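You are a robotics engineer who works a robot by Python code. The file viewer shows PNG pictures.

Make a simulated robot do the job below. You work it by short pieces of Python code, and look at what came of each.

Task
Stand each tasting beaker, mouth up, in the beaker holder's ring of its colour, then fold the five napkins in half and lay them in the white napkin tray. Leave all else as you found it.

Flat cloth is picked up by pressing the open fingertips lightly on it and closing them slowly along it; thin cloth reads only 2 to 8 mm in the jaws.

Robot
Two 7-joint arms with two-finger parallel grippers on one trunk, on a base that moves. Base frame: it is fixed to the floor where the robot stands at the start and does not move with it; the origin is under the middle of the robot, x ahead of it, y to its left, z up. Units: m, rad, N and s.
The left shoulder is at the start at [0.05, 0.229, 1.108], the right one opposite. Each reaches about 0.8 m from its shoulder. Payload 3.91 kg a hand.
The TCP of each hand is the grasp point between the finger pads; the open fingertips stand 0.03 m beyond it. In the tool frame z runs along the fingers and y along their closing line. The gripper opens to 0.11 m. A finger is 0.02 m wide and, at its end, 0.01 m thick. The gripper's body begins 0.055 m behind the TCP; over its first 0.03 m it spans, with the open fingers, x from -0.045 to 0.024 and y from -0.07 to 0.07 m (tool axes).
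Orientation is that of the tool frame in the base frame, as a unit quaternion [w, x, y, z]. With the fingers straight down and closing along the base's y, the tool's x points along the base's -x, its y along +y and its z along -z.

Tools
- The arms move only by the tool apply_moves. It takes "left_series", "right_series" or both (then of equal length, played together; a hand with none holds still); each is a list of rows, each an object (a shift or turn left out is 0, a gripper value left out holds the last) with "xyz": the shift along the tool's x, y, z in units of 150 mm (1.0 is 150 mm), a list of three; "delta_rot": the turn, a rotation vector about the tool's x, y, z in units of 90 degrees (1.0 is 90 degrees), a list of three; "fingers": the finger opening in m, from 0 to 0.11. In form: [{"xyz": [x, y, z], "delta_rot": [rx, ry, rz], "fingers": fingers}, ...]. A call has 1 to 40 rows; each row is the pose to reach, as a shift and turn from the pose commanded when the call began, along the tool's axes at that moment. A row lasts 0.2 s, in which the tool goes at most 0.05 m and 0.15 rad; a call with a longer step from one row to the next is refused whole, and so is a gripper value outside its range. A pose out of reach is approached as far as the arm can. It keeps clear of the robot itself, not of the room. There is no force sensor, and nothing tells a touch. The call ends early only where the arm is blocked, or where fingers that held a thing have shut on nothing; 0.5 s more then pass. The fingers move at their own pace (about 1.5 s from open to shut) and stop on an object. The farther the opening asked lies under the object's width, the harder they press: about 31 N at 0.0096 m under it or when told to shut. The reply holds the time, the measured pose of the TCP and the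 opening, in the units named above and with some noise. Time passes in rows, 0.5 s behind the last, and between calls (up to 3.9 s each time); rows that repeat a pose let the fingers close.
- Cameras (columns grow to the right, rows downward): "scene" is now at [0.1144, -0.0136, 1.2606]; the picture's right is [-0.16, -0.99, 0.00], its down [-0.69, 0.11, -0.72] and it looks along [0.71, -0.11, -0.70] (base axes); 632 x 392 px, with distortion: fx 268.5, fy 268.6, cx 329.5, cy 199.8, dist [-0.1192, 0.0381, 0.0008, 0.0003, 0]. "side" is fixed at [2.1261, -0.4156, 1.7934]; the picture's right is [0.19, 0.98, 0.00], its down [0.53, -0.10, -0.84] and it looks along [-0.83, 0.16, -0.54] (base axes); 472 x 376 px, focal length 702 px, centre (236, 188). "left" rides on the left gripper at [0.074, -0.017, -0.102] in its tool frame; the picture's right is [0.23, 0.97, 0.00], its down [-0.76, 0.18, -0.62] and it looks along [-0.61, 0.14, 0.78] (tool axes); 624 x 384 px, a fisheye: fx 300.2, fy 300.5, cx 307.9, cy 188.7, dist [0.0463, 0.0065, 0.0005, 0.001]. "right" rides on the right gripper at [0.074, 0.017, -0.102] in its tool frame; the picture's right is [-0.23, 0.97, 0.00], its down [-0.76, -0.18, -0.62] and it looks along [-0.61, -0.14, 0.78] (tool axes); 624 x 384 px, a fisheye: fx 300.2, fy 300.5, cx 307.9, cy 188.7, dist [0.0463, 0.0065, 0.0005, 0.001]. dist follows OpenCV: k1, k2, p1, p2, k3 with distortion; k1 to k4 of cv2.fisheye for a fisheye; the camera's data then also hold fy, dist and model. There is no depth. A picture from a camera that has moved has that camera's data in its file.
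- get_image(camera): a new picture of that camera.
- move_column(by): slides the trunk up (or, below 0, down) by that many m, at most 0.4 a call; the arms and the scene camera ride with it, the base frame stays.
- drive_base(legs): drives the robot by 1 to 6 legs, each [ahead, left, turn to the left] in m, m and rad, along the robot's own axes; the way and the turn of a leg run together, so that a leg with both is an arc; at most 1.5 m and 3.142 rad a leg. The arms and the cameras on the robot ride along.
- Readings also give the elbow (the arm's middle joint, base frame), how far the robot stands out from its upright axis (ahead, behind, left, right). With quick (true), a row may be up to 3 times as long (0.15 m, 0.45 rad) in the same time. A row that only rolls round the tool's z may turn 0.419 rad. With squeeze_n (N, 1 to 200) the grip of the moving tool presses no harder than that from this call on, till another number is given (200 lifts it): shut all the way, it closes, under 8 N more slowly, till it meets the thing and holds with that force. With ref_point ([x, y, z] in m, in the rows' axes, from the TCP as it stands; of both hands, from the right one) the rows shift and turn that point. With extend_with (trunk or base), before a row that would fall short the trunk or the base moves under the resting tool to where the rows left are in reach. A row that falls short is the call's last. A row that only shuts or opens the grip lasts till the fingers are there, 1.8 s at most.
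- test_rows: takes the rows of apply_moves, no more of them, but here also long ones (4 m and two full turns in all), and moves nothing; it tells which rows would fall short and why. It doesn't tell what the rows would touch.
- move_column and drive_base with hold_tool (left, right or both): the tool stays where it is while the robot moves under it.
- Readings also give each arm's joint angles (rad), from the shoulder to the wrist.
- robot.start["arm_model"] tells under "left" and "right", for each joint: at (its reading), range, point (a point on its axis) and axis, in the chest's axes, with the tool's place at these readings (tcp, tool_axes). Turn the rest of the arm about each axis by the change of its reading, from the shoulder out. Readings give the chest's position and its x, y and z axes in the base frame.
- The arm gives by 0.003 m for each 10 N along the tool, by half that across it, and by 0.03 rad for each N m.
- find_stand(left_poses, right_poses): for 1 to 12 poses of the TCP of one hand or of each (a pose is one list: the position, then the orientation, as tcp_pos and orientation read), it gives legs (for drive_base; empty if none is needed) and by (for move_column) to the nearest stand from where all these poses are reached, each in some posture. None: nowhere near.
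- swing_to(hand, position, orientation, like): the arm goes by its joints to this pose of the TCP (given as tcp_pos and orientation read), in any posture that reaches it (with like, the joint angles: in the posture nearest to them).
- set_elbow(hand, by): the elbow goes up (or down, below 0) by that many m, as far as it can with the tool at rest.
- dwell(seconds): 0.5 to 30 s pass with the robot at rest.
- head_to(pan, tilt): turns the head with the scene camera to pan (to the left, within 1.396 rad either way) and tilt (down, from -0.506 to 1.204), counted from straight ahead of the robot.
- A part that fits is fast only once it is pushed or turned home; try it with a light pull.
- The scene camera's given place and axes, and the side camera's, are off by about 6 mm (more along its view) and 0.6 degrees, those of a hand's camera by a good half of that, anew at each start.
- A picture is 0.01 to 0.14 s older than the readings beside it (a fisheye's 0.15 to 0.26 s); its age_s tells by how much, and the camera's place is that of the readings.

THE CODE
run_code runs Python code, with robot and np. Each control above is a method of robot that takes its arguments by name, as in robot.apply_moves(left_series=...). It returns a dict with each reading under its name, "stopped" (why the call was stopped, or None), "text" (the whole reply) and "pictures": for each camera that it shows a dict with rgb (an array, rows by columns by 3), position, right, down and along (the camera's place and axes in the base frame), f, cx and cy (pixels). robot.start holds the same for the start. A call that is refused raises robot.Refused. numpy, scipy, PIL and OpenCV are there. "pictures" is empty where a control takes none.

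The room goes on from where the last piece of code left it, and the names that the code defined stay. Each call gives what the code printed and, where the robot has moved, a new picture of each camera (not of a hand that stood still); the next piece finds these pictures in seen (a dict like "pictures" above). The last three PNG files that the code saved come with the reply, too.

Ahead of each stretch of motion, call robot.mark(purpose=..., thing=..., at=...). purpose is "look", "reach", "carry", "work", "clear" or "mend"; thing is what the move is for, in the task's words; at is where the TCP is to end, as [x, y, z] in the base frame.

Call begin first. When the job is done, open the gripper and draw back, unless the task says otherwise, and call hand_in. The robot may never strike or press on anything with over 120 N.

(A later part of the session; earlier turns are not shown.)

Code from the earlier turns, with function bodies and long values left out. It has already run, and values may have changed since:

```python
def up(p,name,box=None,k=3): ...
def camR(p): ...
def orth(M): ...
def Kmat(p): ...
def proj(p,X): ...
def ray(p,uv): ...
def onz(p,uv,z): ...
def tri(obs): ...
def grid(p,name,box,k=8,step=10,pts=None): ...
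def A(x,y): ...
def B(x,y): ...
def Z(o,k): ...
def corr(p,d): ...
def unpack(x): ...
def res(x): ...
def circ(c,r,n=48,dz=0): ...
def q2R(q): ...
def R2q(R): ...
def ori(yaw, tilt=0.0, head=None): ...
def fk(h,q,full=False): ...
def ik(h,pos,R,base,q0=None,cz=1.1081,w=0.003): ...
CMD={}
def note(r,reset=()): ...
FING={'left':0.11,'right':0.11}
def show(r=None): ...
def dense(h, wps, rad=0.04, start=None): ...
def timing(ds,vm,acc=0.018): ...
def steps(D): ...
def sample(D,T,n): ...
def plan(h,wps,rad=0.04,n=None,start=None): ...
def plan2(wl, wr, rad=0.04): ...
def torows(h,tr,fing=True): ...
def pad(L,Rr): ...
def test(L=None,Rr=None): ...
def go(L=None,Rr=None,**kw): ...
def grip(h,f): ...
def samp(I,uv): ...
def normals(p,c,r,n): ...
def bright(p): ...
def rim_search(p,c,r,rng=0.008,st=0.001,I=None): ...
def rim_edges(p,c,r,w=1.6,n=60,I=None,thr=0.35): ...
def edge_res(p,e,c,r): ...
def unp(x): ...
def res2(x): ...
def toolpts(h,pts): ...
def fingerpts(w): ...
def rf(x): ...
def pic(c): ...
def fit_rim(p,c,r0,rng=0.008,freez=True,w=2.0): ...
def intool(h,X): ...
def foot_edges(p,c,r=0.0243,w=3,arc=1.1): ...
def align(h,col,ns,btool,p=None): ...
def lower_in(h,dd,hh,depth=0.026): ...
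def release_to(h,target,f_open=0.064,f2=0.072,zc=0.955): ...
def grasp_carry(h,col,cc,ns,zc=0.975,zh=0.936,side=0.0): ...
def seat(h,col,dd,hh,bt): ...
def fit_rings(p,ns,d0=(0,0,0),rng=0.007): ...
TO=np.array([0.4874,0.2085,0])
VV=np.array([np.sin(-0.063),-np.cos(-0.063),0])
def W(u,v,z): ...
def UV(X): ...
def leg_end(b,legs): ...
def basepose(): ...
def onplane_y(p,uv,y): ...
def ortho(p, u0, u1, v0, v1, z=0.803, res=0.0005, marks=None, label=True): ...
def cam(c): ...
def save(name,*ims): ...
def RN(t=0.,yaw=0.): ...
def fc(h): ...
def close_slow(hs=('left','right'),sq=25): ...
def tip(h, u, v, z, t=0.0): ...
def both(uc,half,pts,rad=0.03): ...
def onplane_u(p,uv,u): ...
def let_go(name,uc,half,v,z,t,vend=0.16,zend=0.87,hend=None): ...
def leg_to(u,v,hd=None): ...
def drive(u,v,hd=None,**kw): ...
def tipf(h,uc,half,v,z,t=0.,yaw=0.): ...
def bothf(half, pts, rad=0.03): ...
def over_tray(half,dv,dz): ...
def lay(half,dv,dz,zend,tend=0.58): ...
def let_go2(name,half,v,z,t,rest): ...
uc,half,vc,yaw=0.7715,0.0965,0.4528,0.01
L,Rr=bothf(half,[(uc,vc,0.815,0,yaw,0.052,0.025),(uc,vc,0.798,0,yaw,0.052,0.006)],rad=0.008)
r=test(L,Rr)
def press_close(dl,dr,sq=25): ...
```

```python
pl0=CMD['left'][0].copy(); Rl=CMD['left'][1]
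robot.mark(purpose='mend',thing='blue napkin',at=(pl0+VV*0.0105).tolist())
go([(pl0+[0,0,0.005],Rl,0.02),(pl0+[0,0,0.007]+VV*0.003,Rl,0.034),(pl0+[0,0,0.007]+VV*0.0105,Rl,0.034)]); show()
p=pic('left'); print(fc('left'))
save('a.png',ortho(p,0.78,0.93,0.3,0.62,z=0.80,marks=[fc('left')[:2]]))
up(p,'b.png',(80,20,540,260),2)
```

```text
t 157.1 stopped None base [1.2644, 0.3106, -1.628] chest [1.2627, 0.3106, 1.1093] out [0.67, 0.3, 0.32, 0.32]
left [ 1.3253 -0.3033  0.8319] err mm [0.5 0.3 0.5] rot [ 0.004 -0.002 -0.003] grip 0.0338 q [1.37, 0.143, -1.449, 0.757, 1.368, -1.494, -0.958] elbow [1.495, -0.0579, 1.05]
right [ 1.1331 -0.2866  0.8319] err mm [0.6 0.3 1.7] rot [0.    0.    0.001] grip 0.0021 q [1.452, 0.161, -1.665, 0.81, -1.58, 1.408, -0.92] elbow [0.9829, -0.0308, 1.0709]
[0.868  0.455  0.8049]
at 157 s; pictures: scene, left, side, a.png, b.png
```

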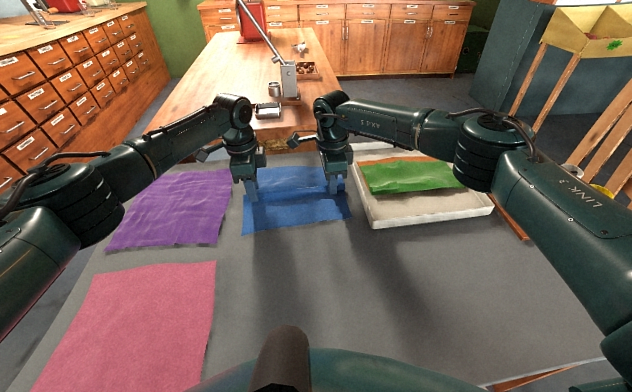

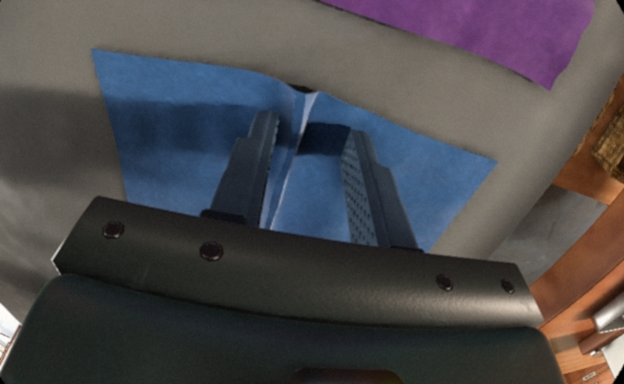

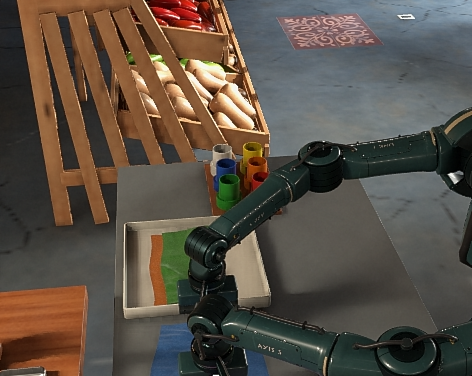

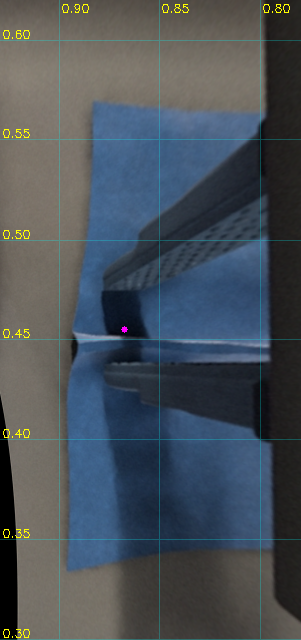

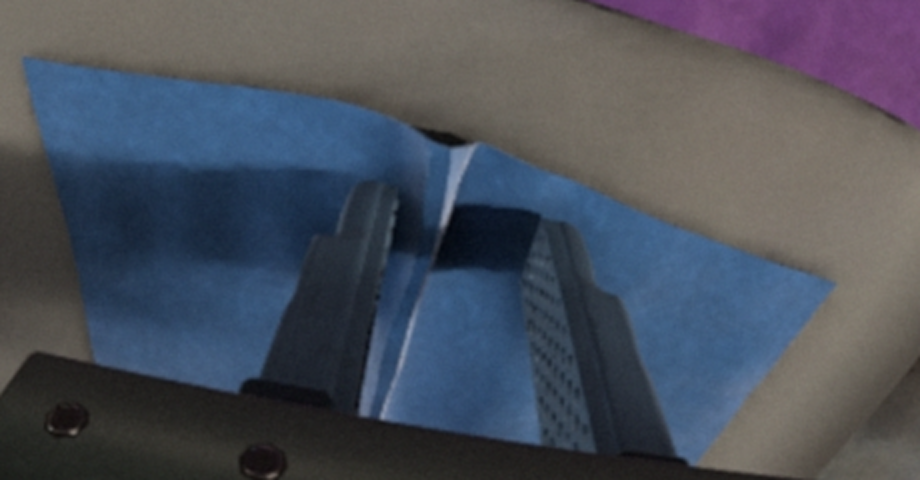

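```python
pn=pl0+VV*0.0087; pn[2]=0.8222
robot.mark(purpose='mend',thing='blue napkin',at=pn.tolist())
go([(pn+[0,0,0.004],Rl,0.034),(pn,Rl,0.034)]); show()
go([(pn,Rl,f) for f in(0.022,0.011,0.0)],squeeze_n=25); show()
p=pic('left'); print(fc('left'))
save('a.png',ortho(p,0.78,0.93,0.3,0.62,z=0.80,marks=[fc('left')[:2]]))
up(p,'b.png',(80,20,540,260),2)
```

```text
t 157.6 stopped None base [1.2644, 0.3106, -1.628] chest [1.2626, 0.3108, 1.1093] out [0.67, 0.3, 0.32, 0.32]
left [ 1.3251 -0.3016  0.8246] err mm [0.2 0.2 2.4] rot [ 0.004 -0.002 -0.003] grip 0.0338 q [1.358, 0.143, -1.45, 0.761, 1.361, -1.484, -0.955] elbow [1.495, -0.0569, 1.0462]
right [ 1.1331 -0.2864  0.8319] err mm [0.6 0.5 1.7] rot [0.    0.    0.001] grip 0.0021 q [1.452, 0.161, -1.665, 0.81, -1.58, 1.408, -0.92] elbow [0.9829, -0.0308, 1.0709]
t 159.5 stopped None base [1.2644, 0.3106, -1.628] chest [1.2626, 0.3109, 1.1093] out [0.67, 0.3, 0.32, 0.32]
left [ 1.3247 -0.3012  0.8246] err mm [-0.2  0.6  2.4] rot [ 0.004 -0.002  0.001] grip 0.0019 q [1.356, 0.147, -1.449, 0.764, 1.36, -1.484, -0.948] elbow [1.496, -0.057, 1.0461]
right [ 1.1332 -0.2864  0.8319] err mm [0.7 0.5 1.7] rot [0.    0.    0.001] grip 0.0021 q [1.452, 0.161, -1.665, 0.81, -1.58, 1.407, -0.92] elbow [0.983, -0.031, 1.07]
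[0.8672 0.453  0.7976]
at 160 s; pictures: scene, left, side, a.png, b.png
```

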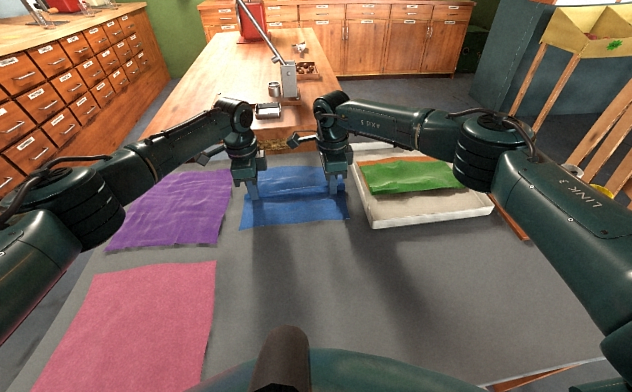

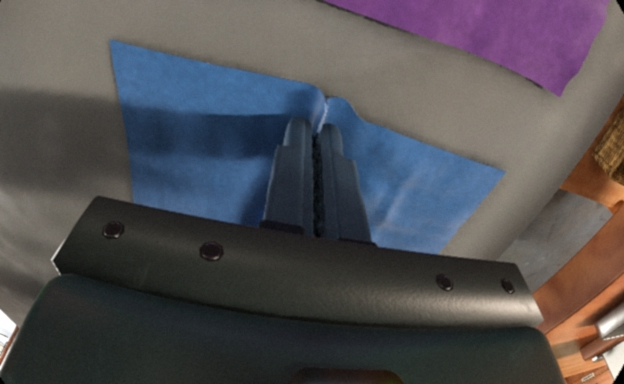

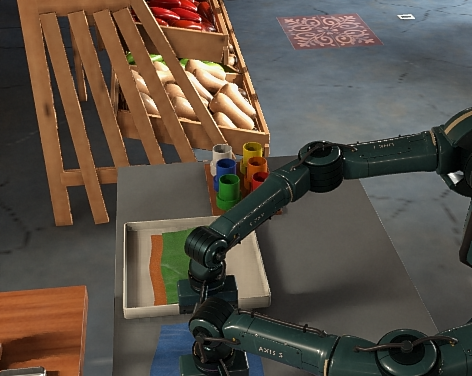

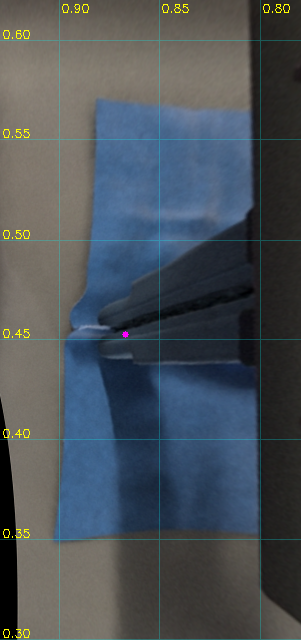

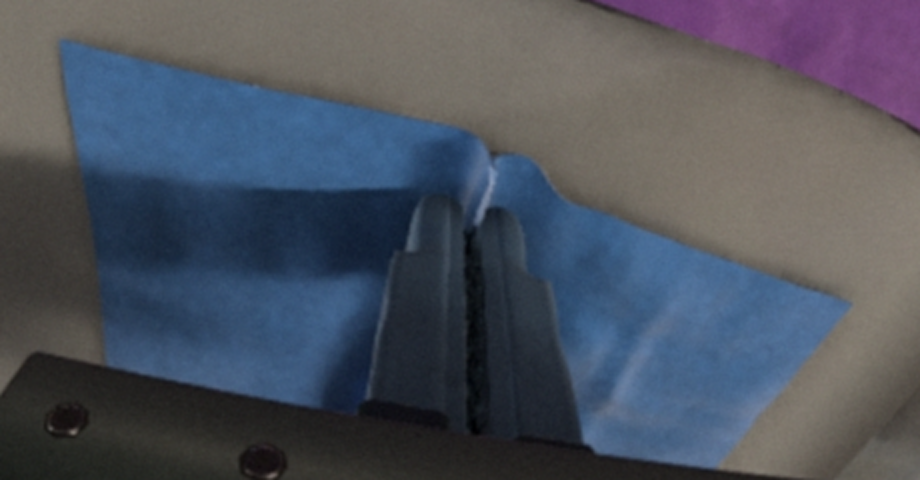

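```python
tipc=CMD['left'][0]+Rl.apply([0,0,0.03]); tipc[2]=0.8246-0.03
Rt=RN(-0.025,yaw)
def lt(dv,dz): return tipc+VV*dv+[0,0,dz]-Rt.apply([0,0,0.03])
robot.mark(purpose='mend',thing='blue napkin',at=lt(0.007,0).tolist())
go([(CMD['left'][0]+[0,0,0.004],Rl,0.016),(lt(0.007,0.005),Rt,0.026)]); show()
p=pic('left'); print(fc('left'))
save('a.png',ortho(p,0.78,0.93,0.3,0.62,z=0.80,marks=[fc('left')[:2]]))
up(p,'b.png',(80,20,540,260),2)
```

```text
t 160.5 stopped None base [1.2644, 0.3106, -1.628] chest [1.2626, 0.3106, 1.1093] out [0.68, 0.3, 0.3, 0.32]
left [ 1.3251 -0.3094  0.8301] err mm [0.6 0.1 0.5] rot [-0.003  0.005  0.001] grip 0.0258 q [1.372, 0.096, -1.435, 0.651, 1.374, -1.501, -1.014] elbow [1.4801, -0.058, 1.0499]
right [ 1.1331 -0.2865  0.8319] err mm [0.6 0.4 1.7] rot [0.    0.    0.001] grip 0.0021 q [1.452, 0.161, -1.665, 0.81, -1.58, 1.408, -0.92] elbow [0.983, -0.031, 1.0709]
[0.868  0.4606 0.8032]
at 160 s; pictures: scene, left, side, a.png, b.png
```

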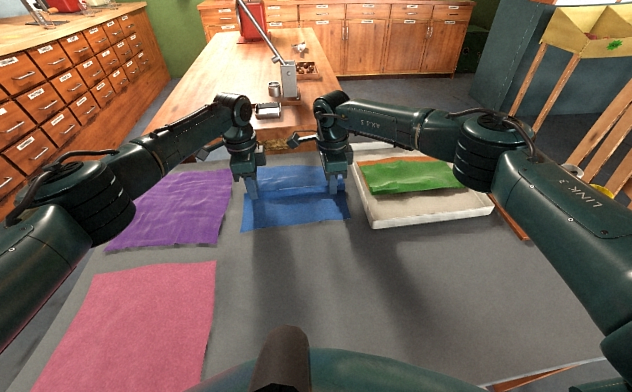

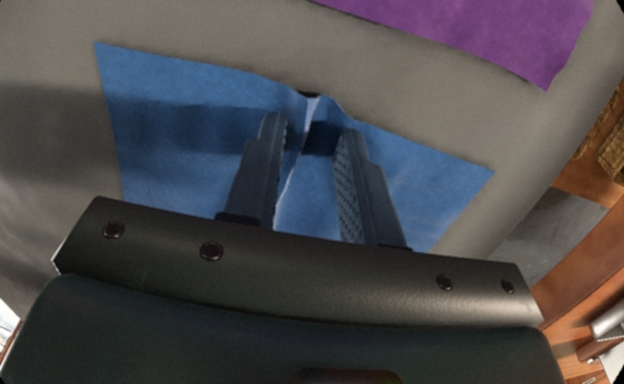

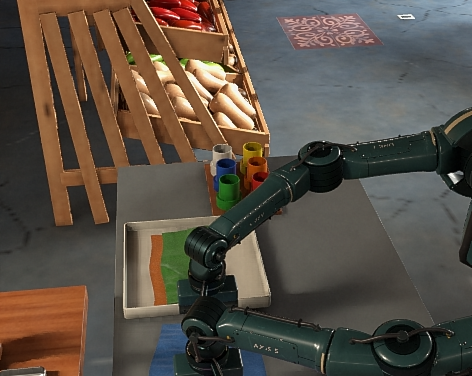

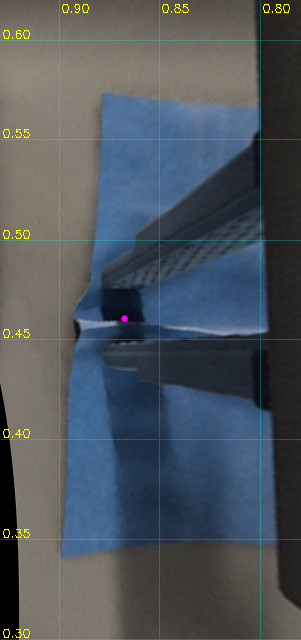

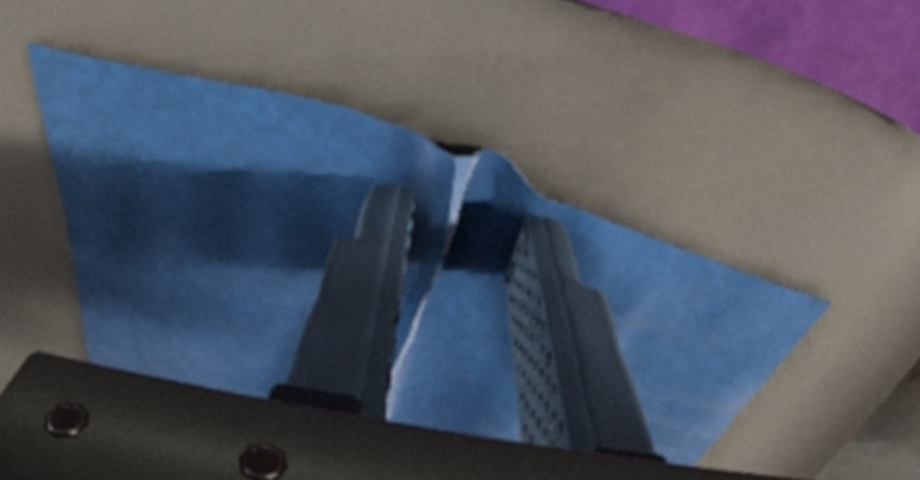

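```python
robot.mark(purpose='mend',thing='blue napkin',at=lt(-0.007,-0.003).tolist())
go([(lt(0.005,0.001),Rt,0.026),(lt(0.005,-0.003),Rt,0.026)]); show()
go([(lt(0.005-(0.026-f)/2*0.95,-0.003),Rt,f) for f in(0.02,0.014,0.007,0.0,0.0)],squeeze_n=25); show()
p=pic('left'); print(fc('left'))
save('a.png',ortho(p,0.78,0.93,0.3,0.62,z=0.80,marks=[fc('left')[:2]]),ortho(pic('right'),0.61,0.76,0.3,0.62,z=0.80,marks=[fc('right')[:2]]))
up(p,'b.png',(80,20,540,260),2)
```

```text
t 161.0 stopped None base [1.2644, 0.3106, -1.628] chest [1.2626, 0.3109, 1.1094] out [0.67, 0.3, 0.31, 0.32]
left [ 1.3253 -0.3074  0.8248] err mm [0.7 0.1 3.2] rot [-0.003  0.005  0.003] grip 0.0256 q [1.361, 0.103, -1.436, 0.665, 1.368, -1.492, -1.007] elbow [1.482, -0.0567, 1.0469]
right [ 1.1331 -0.2863  0.832 ] err mm [0.6 0.6 1.8] rot [0.    0.    0.001] grip 0.0021 q [1.452, 0.161, -1.665, 0.81, -1.58, 1.408, -0.922] elbow [0.983, -0.031, 1.0709]
t 162.2 stopped None base [1.2644, 0.3106, -1.628] chest [1.2626, 0.3109, 1.1093] out [0.66, 0.3, 0.32, 0.32]
left [ 1.3252 -0.2949  0.8246] err mm [-0.2  0.3  3. ] rot [-0.003 -0.001 -0.001] grip 0.0019 q [1.368, 0.157, -1.485, 0.787, 1.405, -1.487, -0.935] elbow [1.499, -0.0569, 1.049]
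right [ 1.1331 -0.2863  0.8319] err mm [0.6 0.6 1.7] rot [0.    0.    0.001] grip 0.0021 q [1.452, 0.161, -1.665, 0.81, -1.58, 1.408, -0.922] elbow [0.983, -0.031, 1.07]
[0.8673 0.4462 0.7977]
at 162 s; pictures: scene, left, side, a.png, b.png
```

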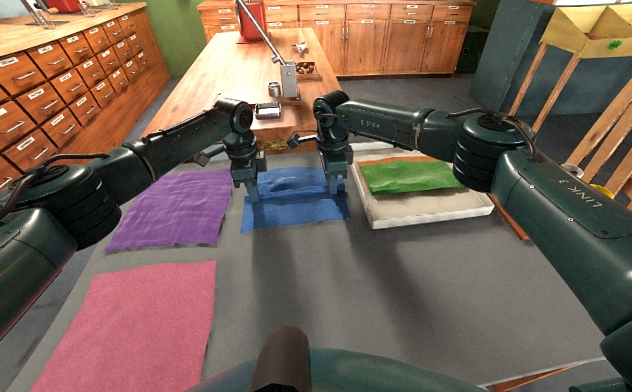

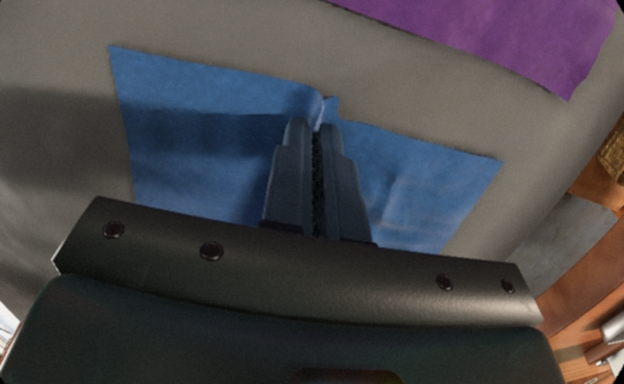

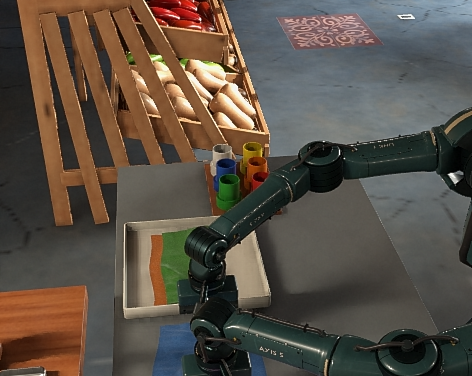

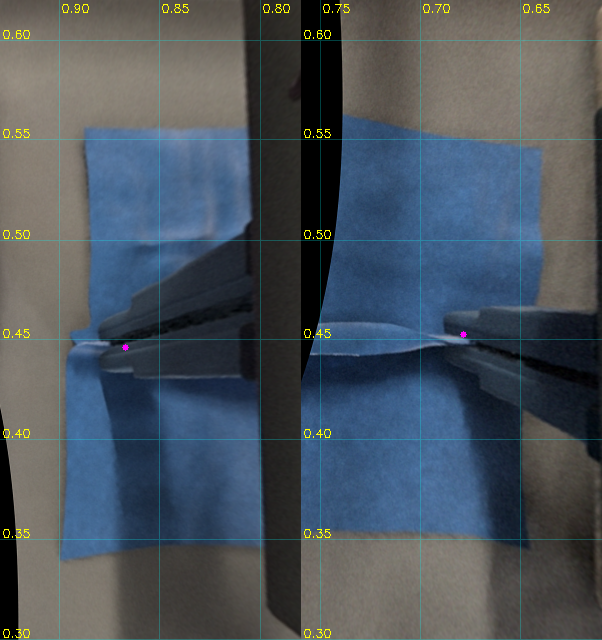

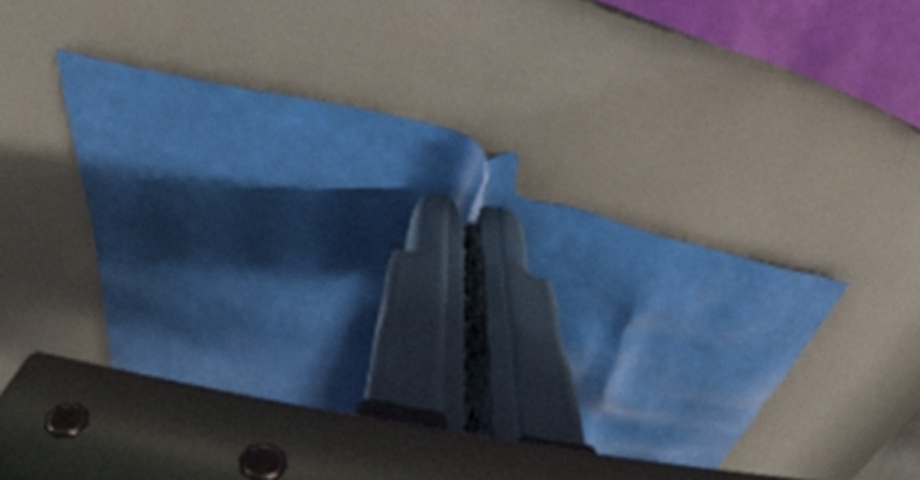

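```python
L,Rr=bothf(half,[(uc,vc,0.90,0.1,0,None,0.024),(uc-0.003,vc+0.01,0.965,0.45,0,None,0.024)])
r=test(L,Rr); assert 'every row' in r['text']
robot.mark(purpose='work',thing='blue napkin',at=L[-1][0].tolist())
go(L,Rr); show()
up(pic('scene'),'a.png',(200,80,400,220),5); up(pic('left'),'b.png',(200,0,420,200),4)
```

```text
11 rows: every row is in reach
t 164.8 stopped None base [1.2644, 0.3106, -1.628] chest [1.2625, 0.3103, 1.1062] out [0.62, 0.3, 0.4, 0.4]
left [ 1.3227 -0.2908  0.9906] err mm [0.1 0.  0.6] rot [-0.    -0.002  0.002] grip 0.0019 q [1.609, 0.421, -1.45, 1.435, 1.206, -1.471, -0.564] elbow [1.5792, -0.05, 1.12]
right [ 1.1302 -0.2824  0.9954] err mm [0.4 0.3 0.4] rot [ 0.004  0.004 -0.001] grip 0.0021 q [1.742, 0.419, -1.635, 1.414, -1.798, 1.365, -0.539] elbow [0.9071, -0.0071, 1.155]
at 166 s; pictures: scene, right, left, side, a.png, b.png
```

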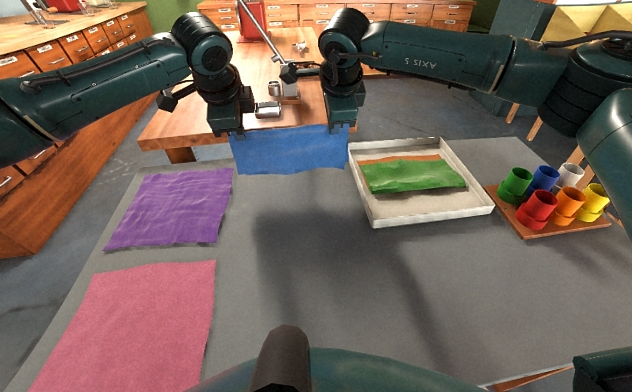

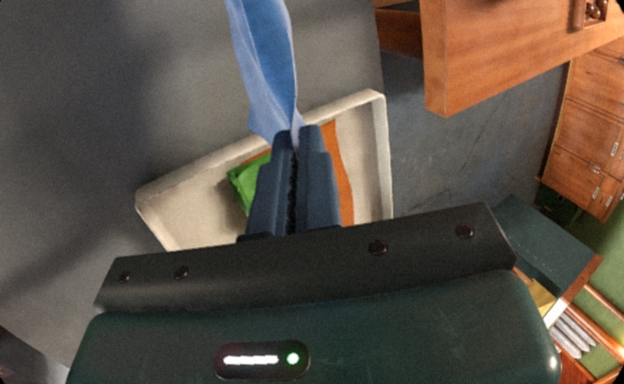

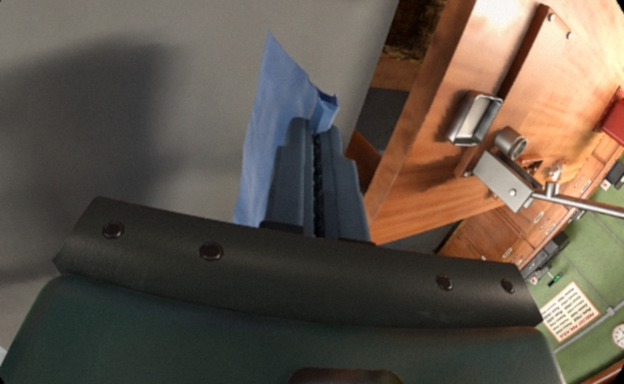

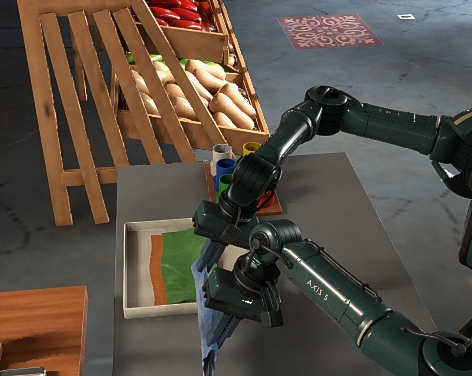

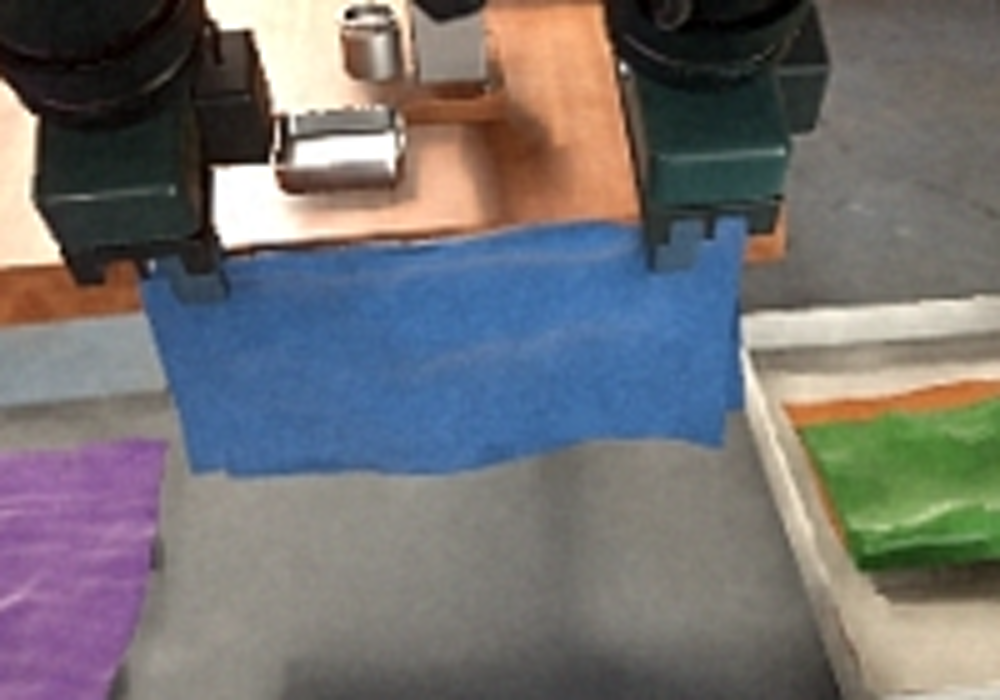

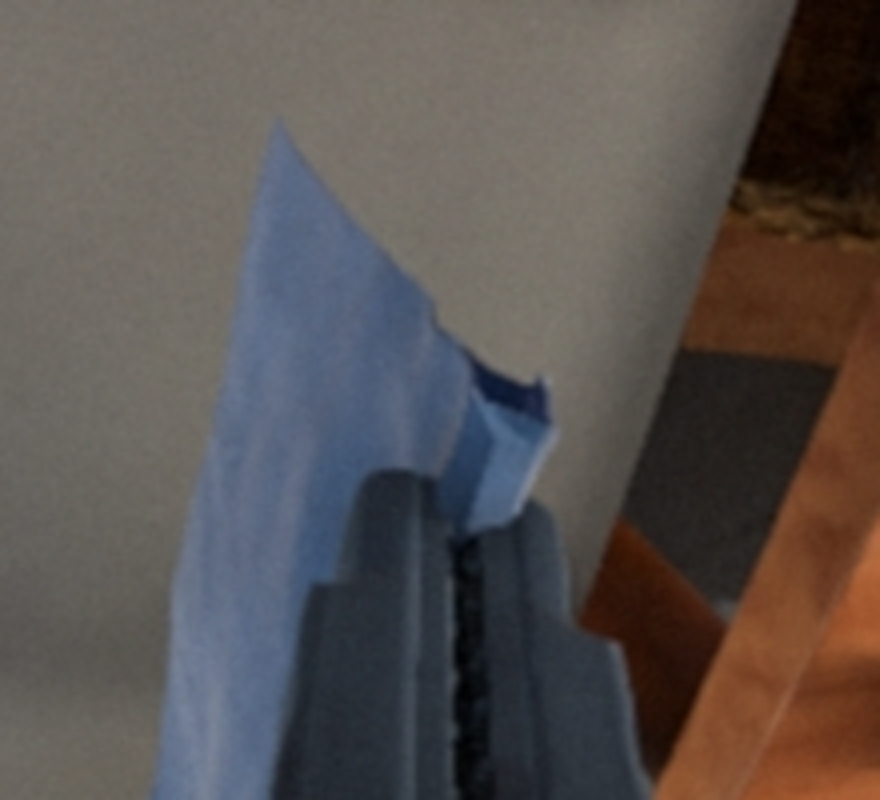

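```python
UT=0.465
robot.mark(purpose='carry',thing='blue napkin',at=tipf('left',UT,half,0.414,0.834,0.56)[0].tolist())
drive(0.462,-0.175); print(fc('left'),fc('right'))
def over_tray(half,dv,dz,t=0.8):
    L,Rr=bothf(half,[(UT,0.56+dv,0.962+dz*0.5,t-0.08,0,None,0.03),(UT,0.595+dv,0.93+dz,t,0,None,0.022)])
    r=test(L,Rr); assert 'every row' in r['text']
    go(L,Rr); show()
over_tray(half,-0.048,0.012)
up(pic('side'),'a.png',(100,130,280,330),4); up(pic('scene'),'b.png',(200,90,400,240),5)
```

```text
leg [-0.026 -0.305  0.   ] now [ 0.459  -0.1746] heading err 0.0089 None
[0.5595 0.4299 0.965 ] [0.3703 0.4399 0.9643]
7 rows: every row is in reach
t 170.7 stopped None base [0.9556, 0.3508, -1.625] chest [0.957, 0.3537, 1.1063] out [0.73, 0.3, 0.38, 0.37]
left [ 1.0149 -0.3477  0.961 ] err mm [-0.1 -0.4  0.1] rot [ 0.001  0.002 -0.005] grip 0.0019 q [1.506, 0.332, -1.503, 1.187, 0.85, -1.087, -0.571] elbow [1.2489, -0.0121, 1.0888]
right [ 0.8222 -0.3397  0.9661] err mm [ 0.1 -0.6  0.2] rot [-0.002  0.001 -0.002] grip 0.0021 q [1.632, 0.316, -1.709, 1.171, -2.164, 1.014, -0.48] elbow [0.632, 0.021, 1.122]
at 172 s; pictures: scene, right, left, side, a.png, b.png
```

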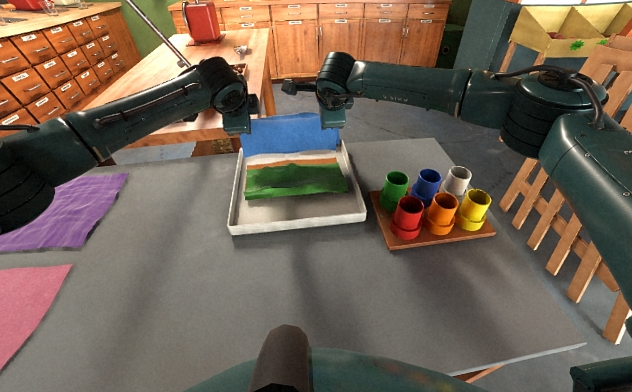

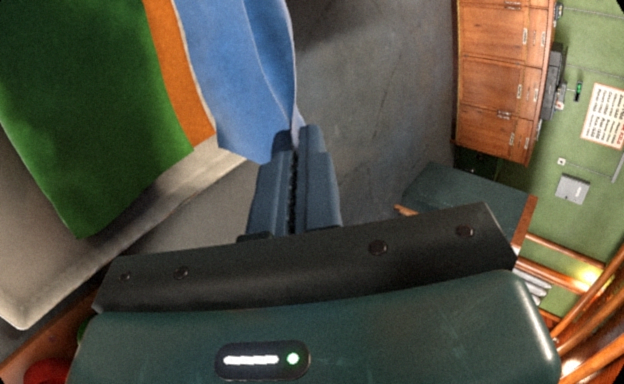

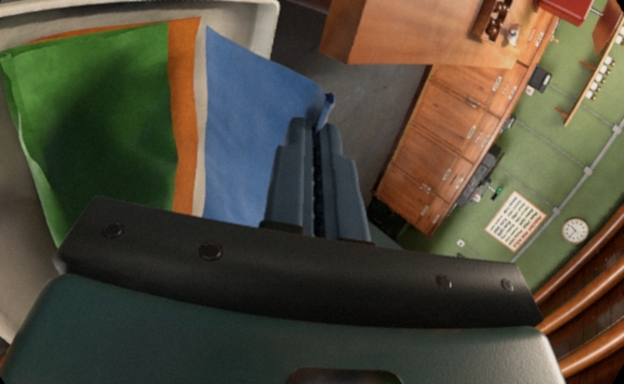

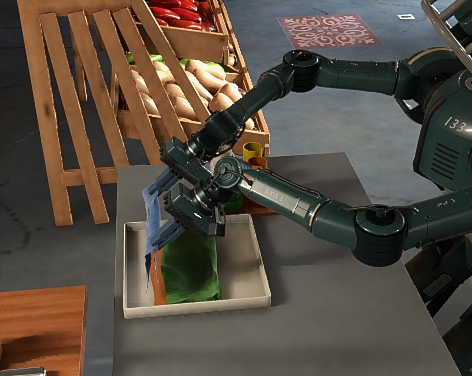

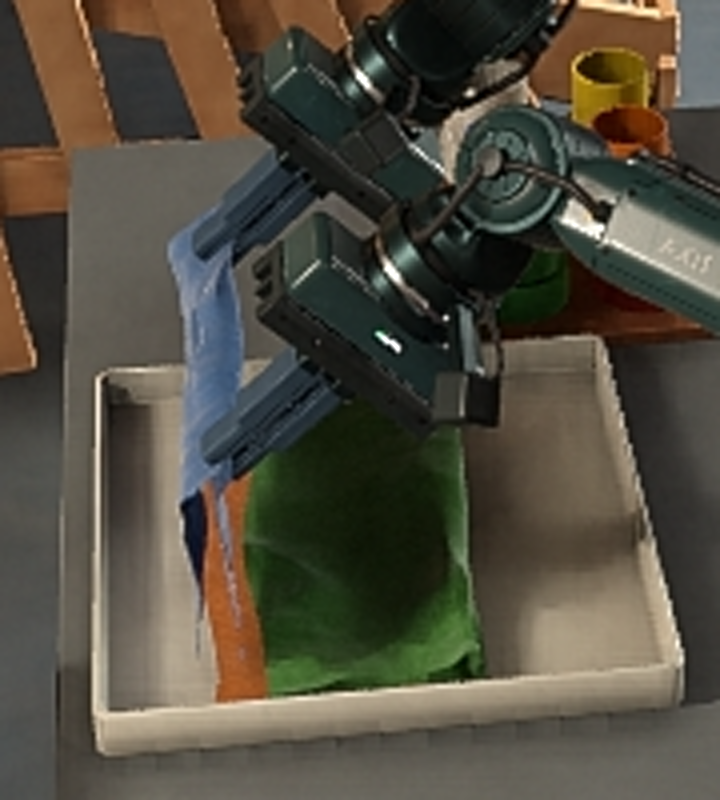

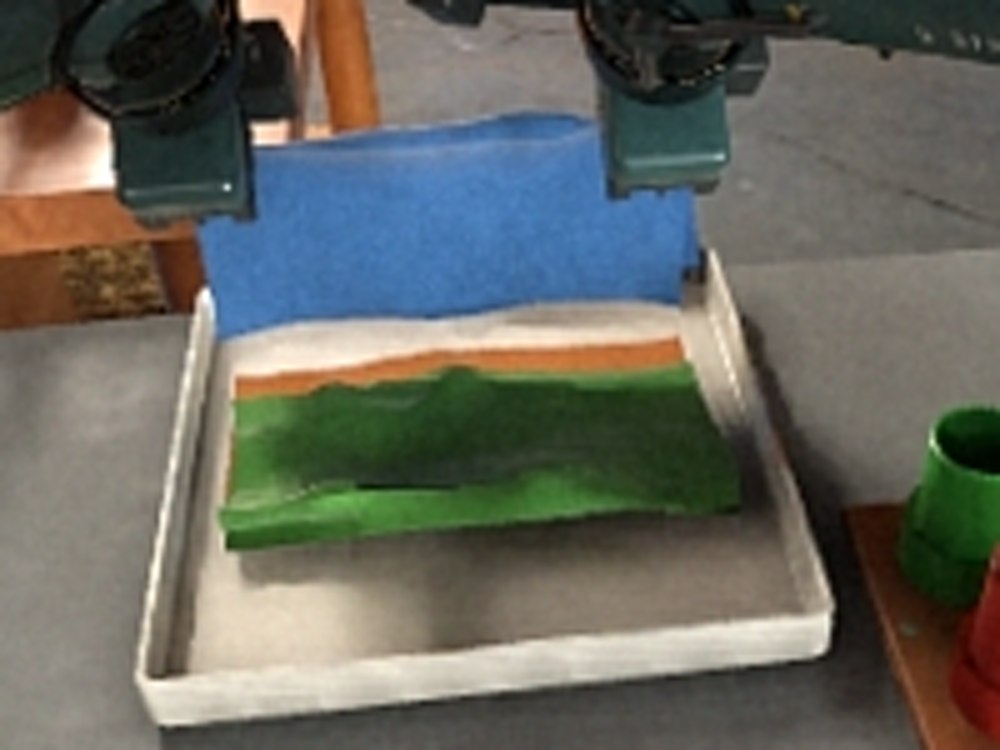

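```python
def onplane_v(p,uv,v):
    d=ray(p,uv); t=(v-(p['position']-TO)@VV)/(d@VV); return UV(p['position']+d*t[:,None])
Q=Z((200,90),5); sc=pic('scene')
c1=onplane_v(sc,[Q(218,337),Q(683,302)],0.545); c2=onplane_v(sc,[Q(700,265)],0.565)
tr_=UV(onz(sc,[Q(205,290),Q(712,250),Q(142,680),Q(830,608)],0.828))
print(c1,c2,tr_)
mid=(c1[0,0]+c2[0,0])/2; tm=tr_[:,0].mean(); print(mid,tm)
UT=float(np.clip(UT+tm-mid,0.458,0.472)); print(UT)
robot.mark(purpose='carry',thing='blue napkin',at=tipf('left',UT,half,0.414,0.834,0.56)[0].tolist())
lay(half,-0.048,0.014,0.834,0.56)
up(pic('side'),'a.png',(100,160,300,330),5)
```

```text
[[0.588  0.545  0.8431]
 [0.3382 0.545  0.8399]] [[0.3255 0.565  0.8499]] [[0.605  0.6157 0.828 ]
 [0.3091 0.6137 0.828 ]
 [0.6046 0.3222 0.828 ]
 [0.3097 0.3223 0.828 ]]
0.4567758197653601 0.4570988090971566
0.4653229893317966
12 rows: every row is in reach
t 174.8 stopped None base [0.9556, 0.3508, -1.625] chest [0.957, 0.3537, 1.1064] out [0.6, 0.3, 0.42, 0.42]
left [ 1.0237 -0.22    0.8575] err mm [0.4 0.2 0.1] rot [ 0.003  0.004 -0.001] grip 0.0019 q [1.368, 0.506, -1.578, 1.634, 0.862, -1.255, -0.335] elbow [1.3011, 0.01, 1.0501]
right [ 0.8305 -0.2114  0.8626] err mm [0.1 0.6 0.2] rot [ 0.003 -0.001  0.003] grip 0.0021 q [1.524, 0.48, -1.77, 1.623, -2.18, 1.171, -0.237] elbow [0.5851, 0.04, 1.089]
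at 175 s; pictures: scene, right, left, side, a.png
```

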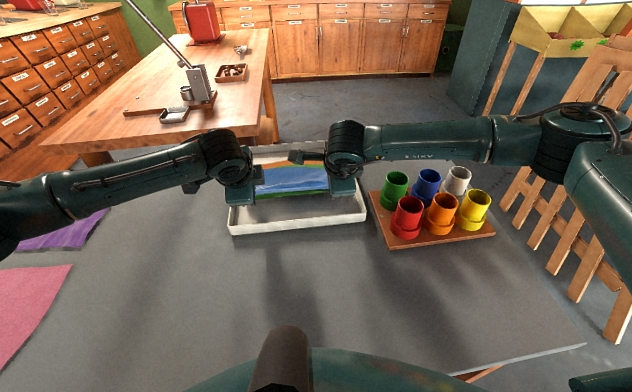

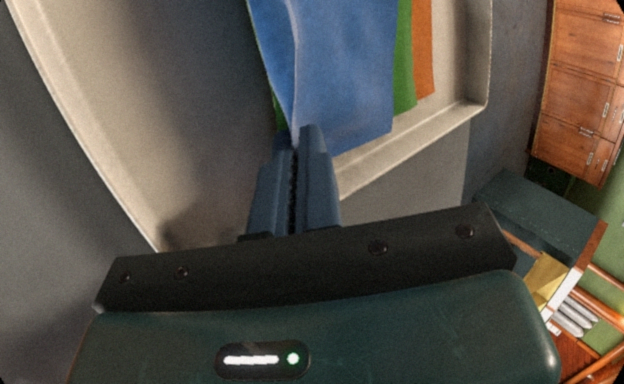

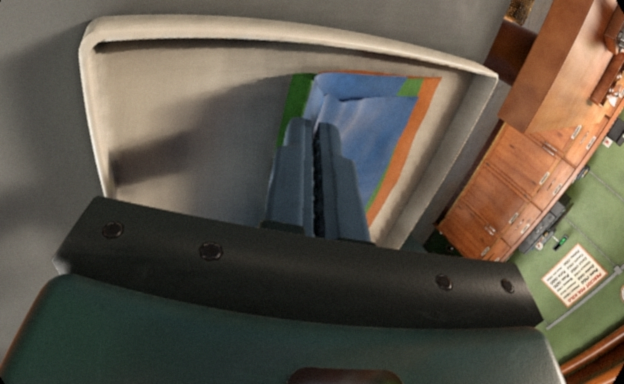

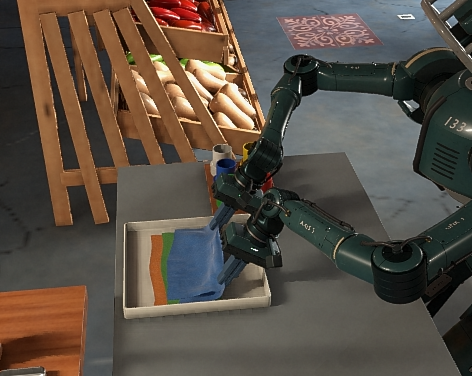

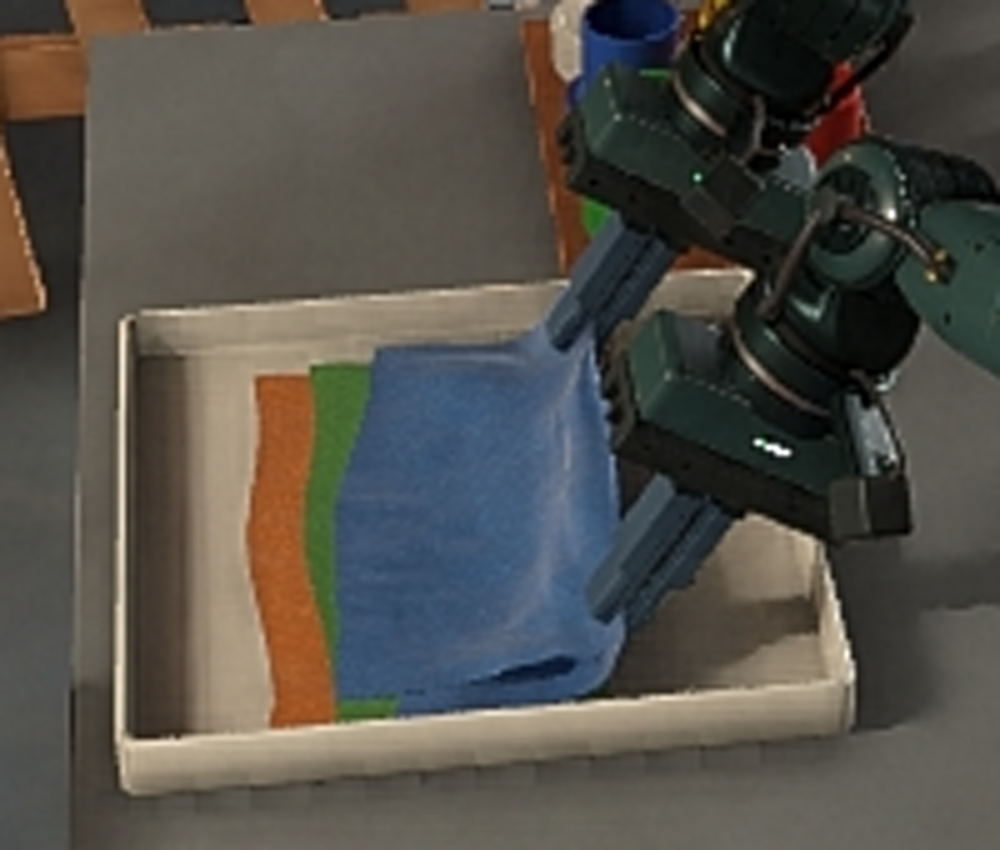

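```python
pl=pic('left'); sd=pic('side')
grid(pl,'a.png',(270,50,450,180),6,10)
grid(sd,'b.png',(150,265,240,315),12,10)
save('c.png',ortho(sd,0.28,0.66,0.36,0.62,z=0.815),ortho(pl,0.45,0.66,0.36,0.62,z=0.815))
```

```text
at 175 s; pictures: a.png, b.png, c.png
```

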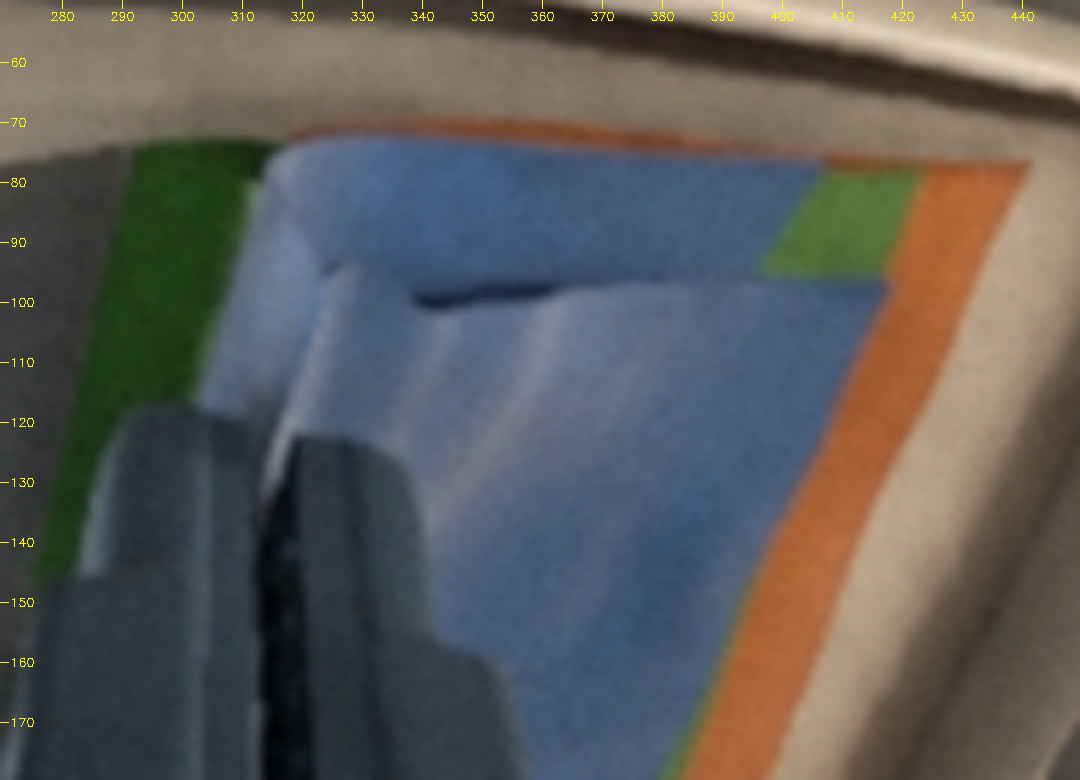

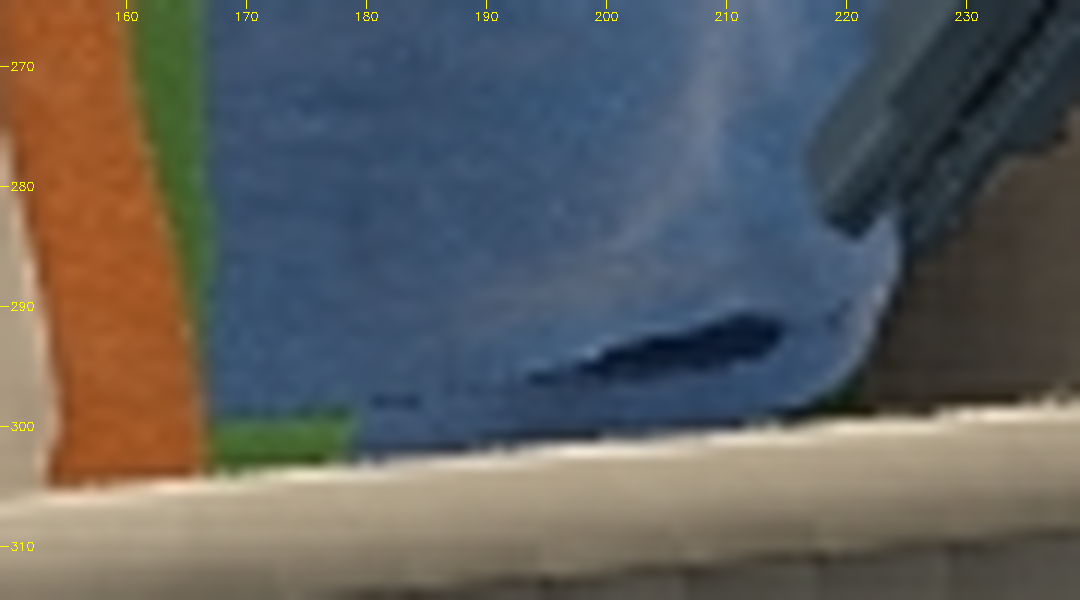

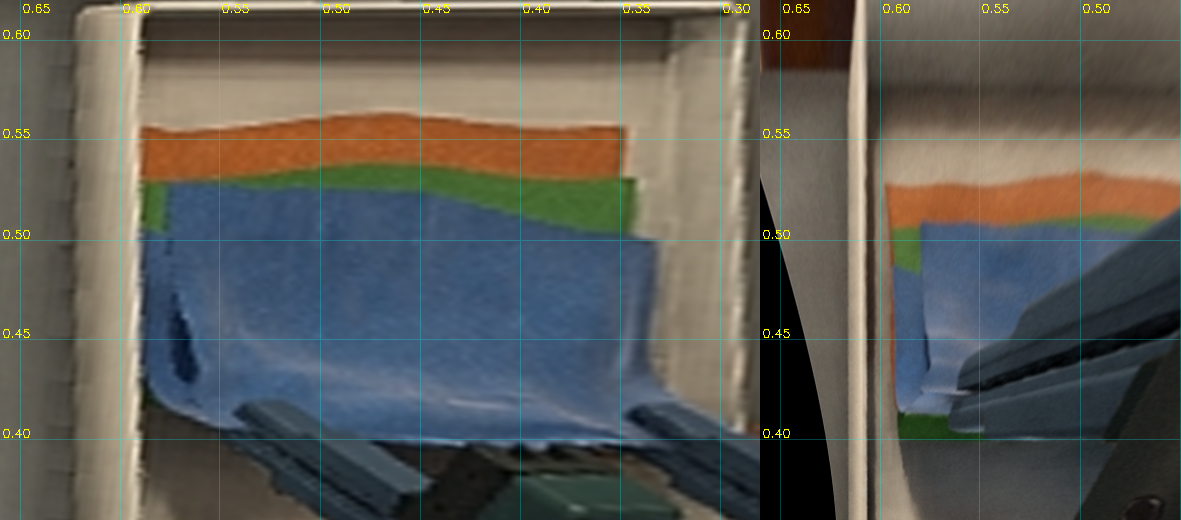

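```python
L,Rr=bothf(half,[(UT+0.002,0.399,0.829,0.56,0.02,None,0.007)])
robot.mark(purpose='work',thing='blue napkin',at=L[-1][0].tolist())
go(L,Rr); show()
pl=pic('left'); sd=pic('side')
grid(pl,'a.png',(270,50,450,180),6,10)
save('c.png',ortho(sd,0.28,0.66,0.34,0.62,z=0.815),ortho(pl,0.45,0.66,0.34,0.62,z=0.815))
```

```text
t 175.8 stopped None base [0.9556, 0.3508, -1.625] chest [0.9571, 0.3538, 1.1089] out [0.58, 0.3, 0.42, 0.42]
left [ 1.0262 -0.2037  0.852 ] err mm [ 0.2 -0.3 -0.4] rot [-0.001 -0.003 -0.002] grip 0.0019 q [1.353, 0.524, -1.592, 1.696, 0.82, -1.286, -0.267] elbow [1.3062, 0.013, 1.048]
right [ 0.8337 -0.1994  0.8575] err mm [ 0.8 -0.3  0.1] rot [-0.001  0.001 -0.003] grip 0.0021 q [1.52, 0.489, -1.791, 1.67, -2.208, 1.168, -0.199] elbow [0.5821, 0.0411, 1.0901]
at 176 s; pictures: scene, right, left, side, a.png, c.png
```

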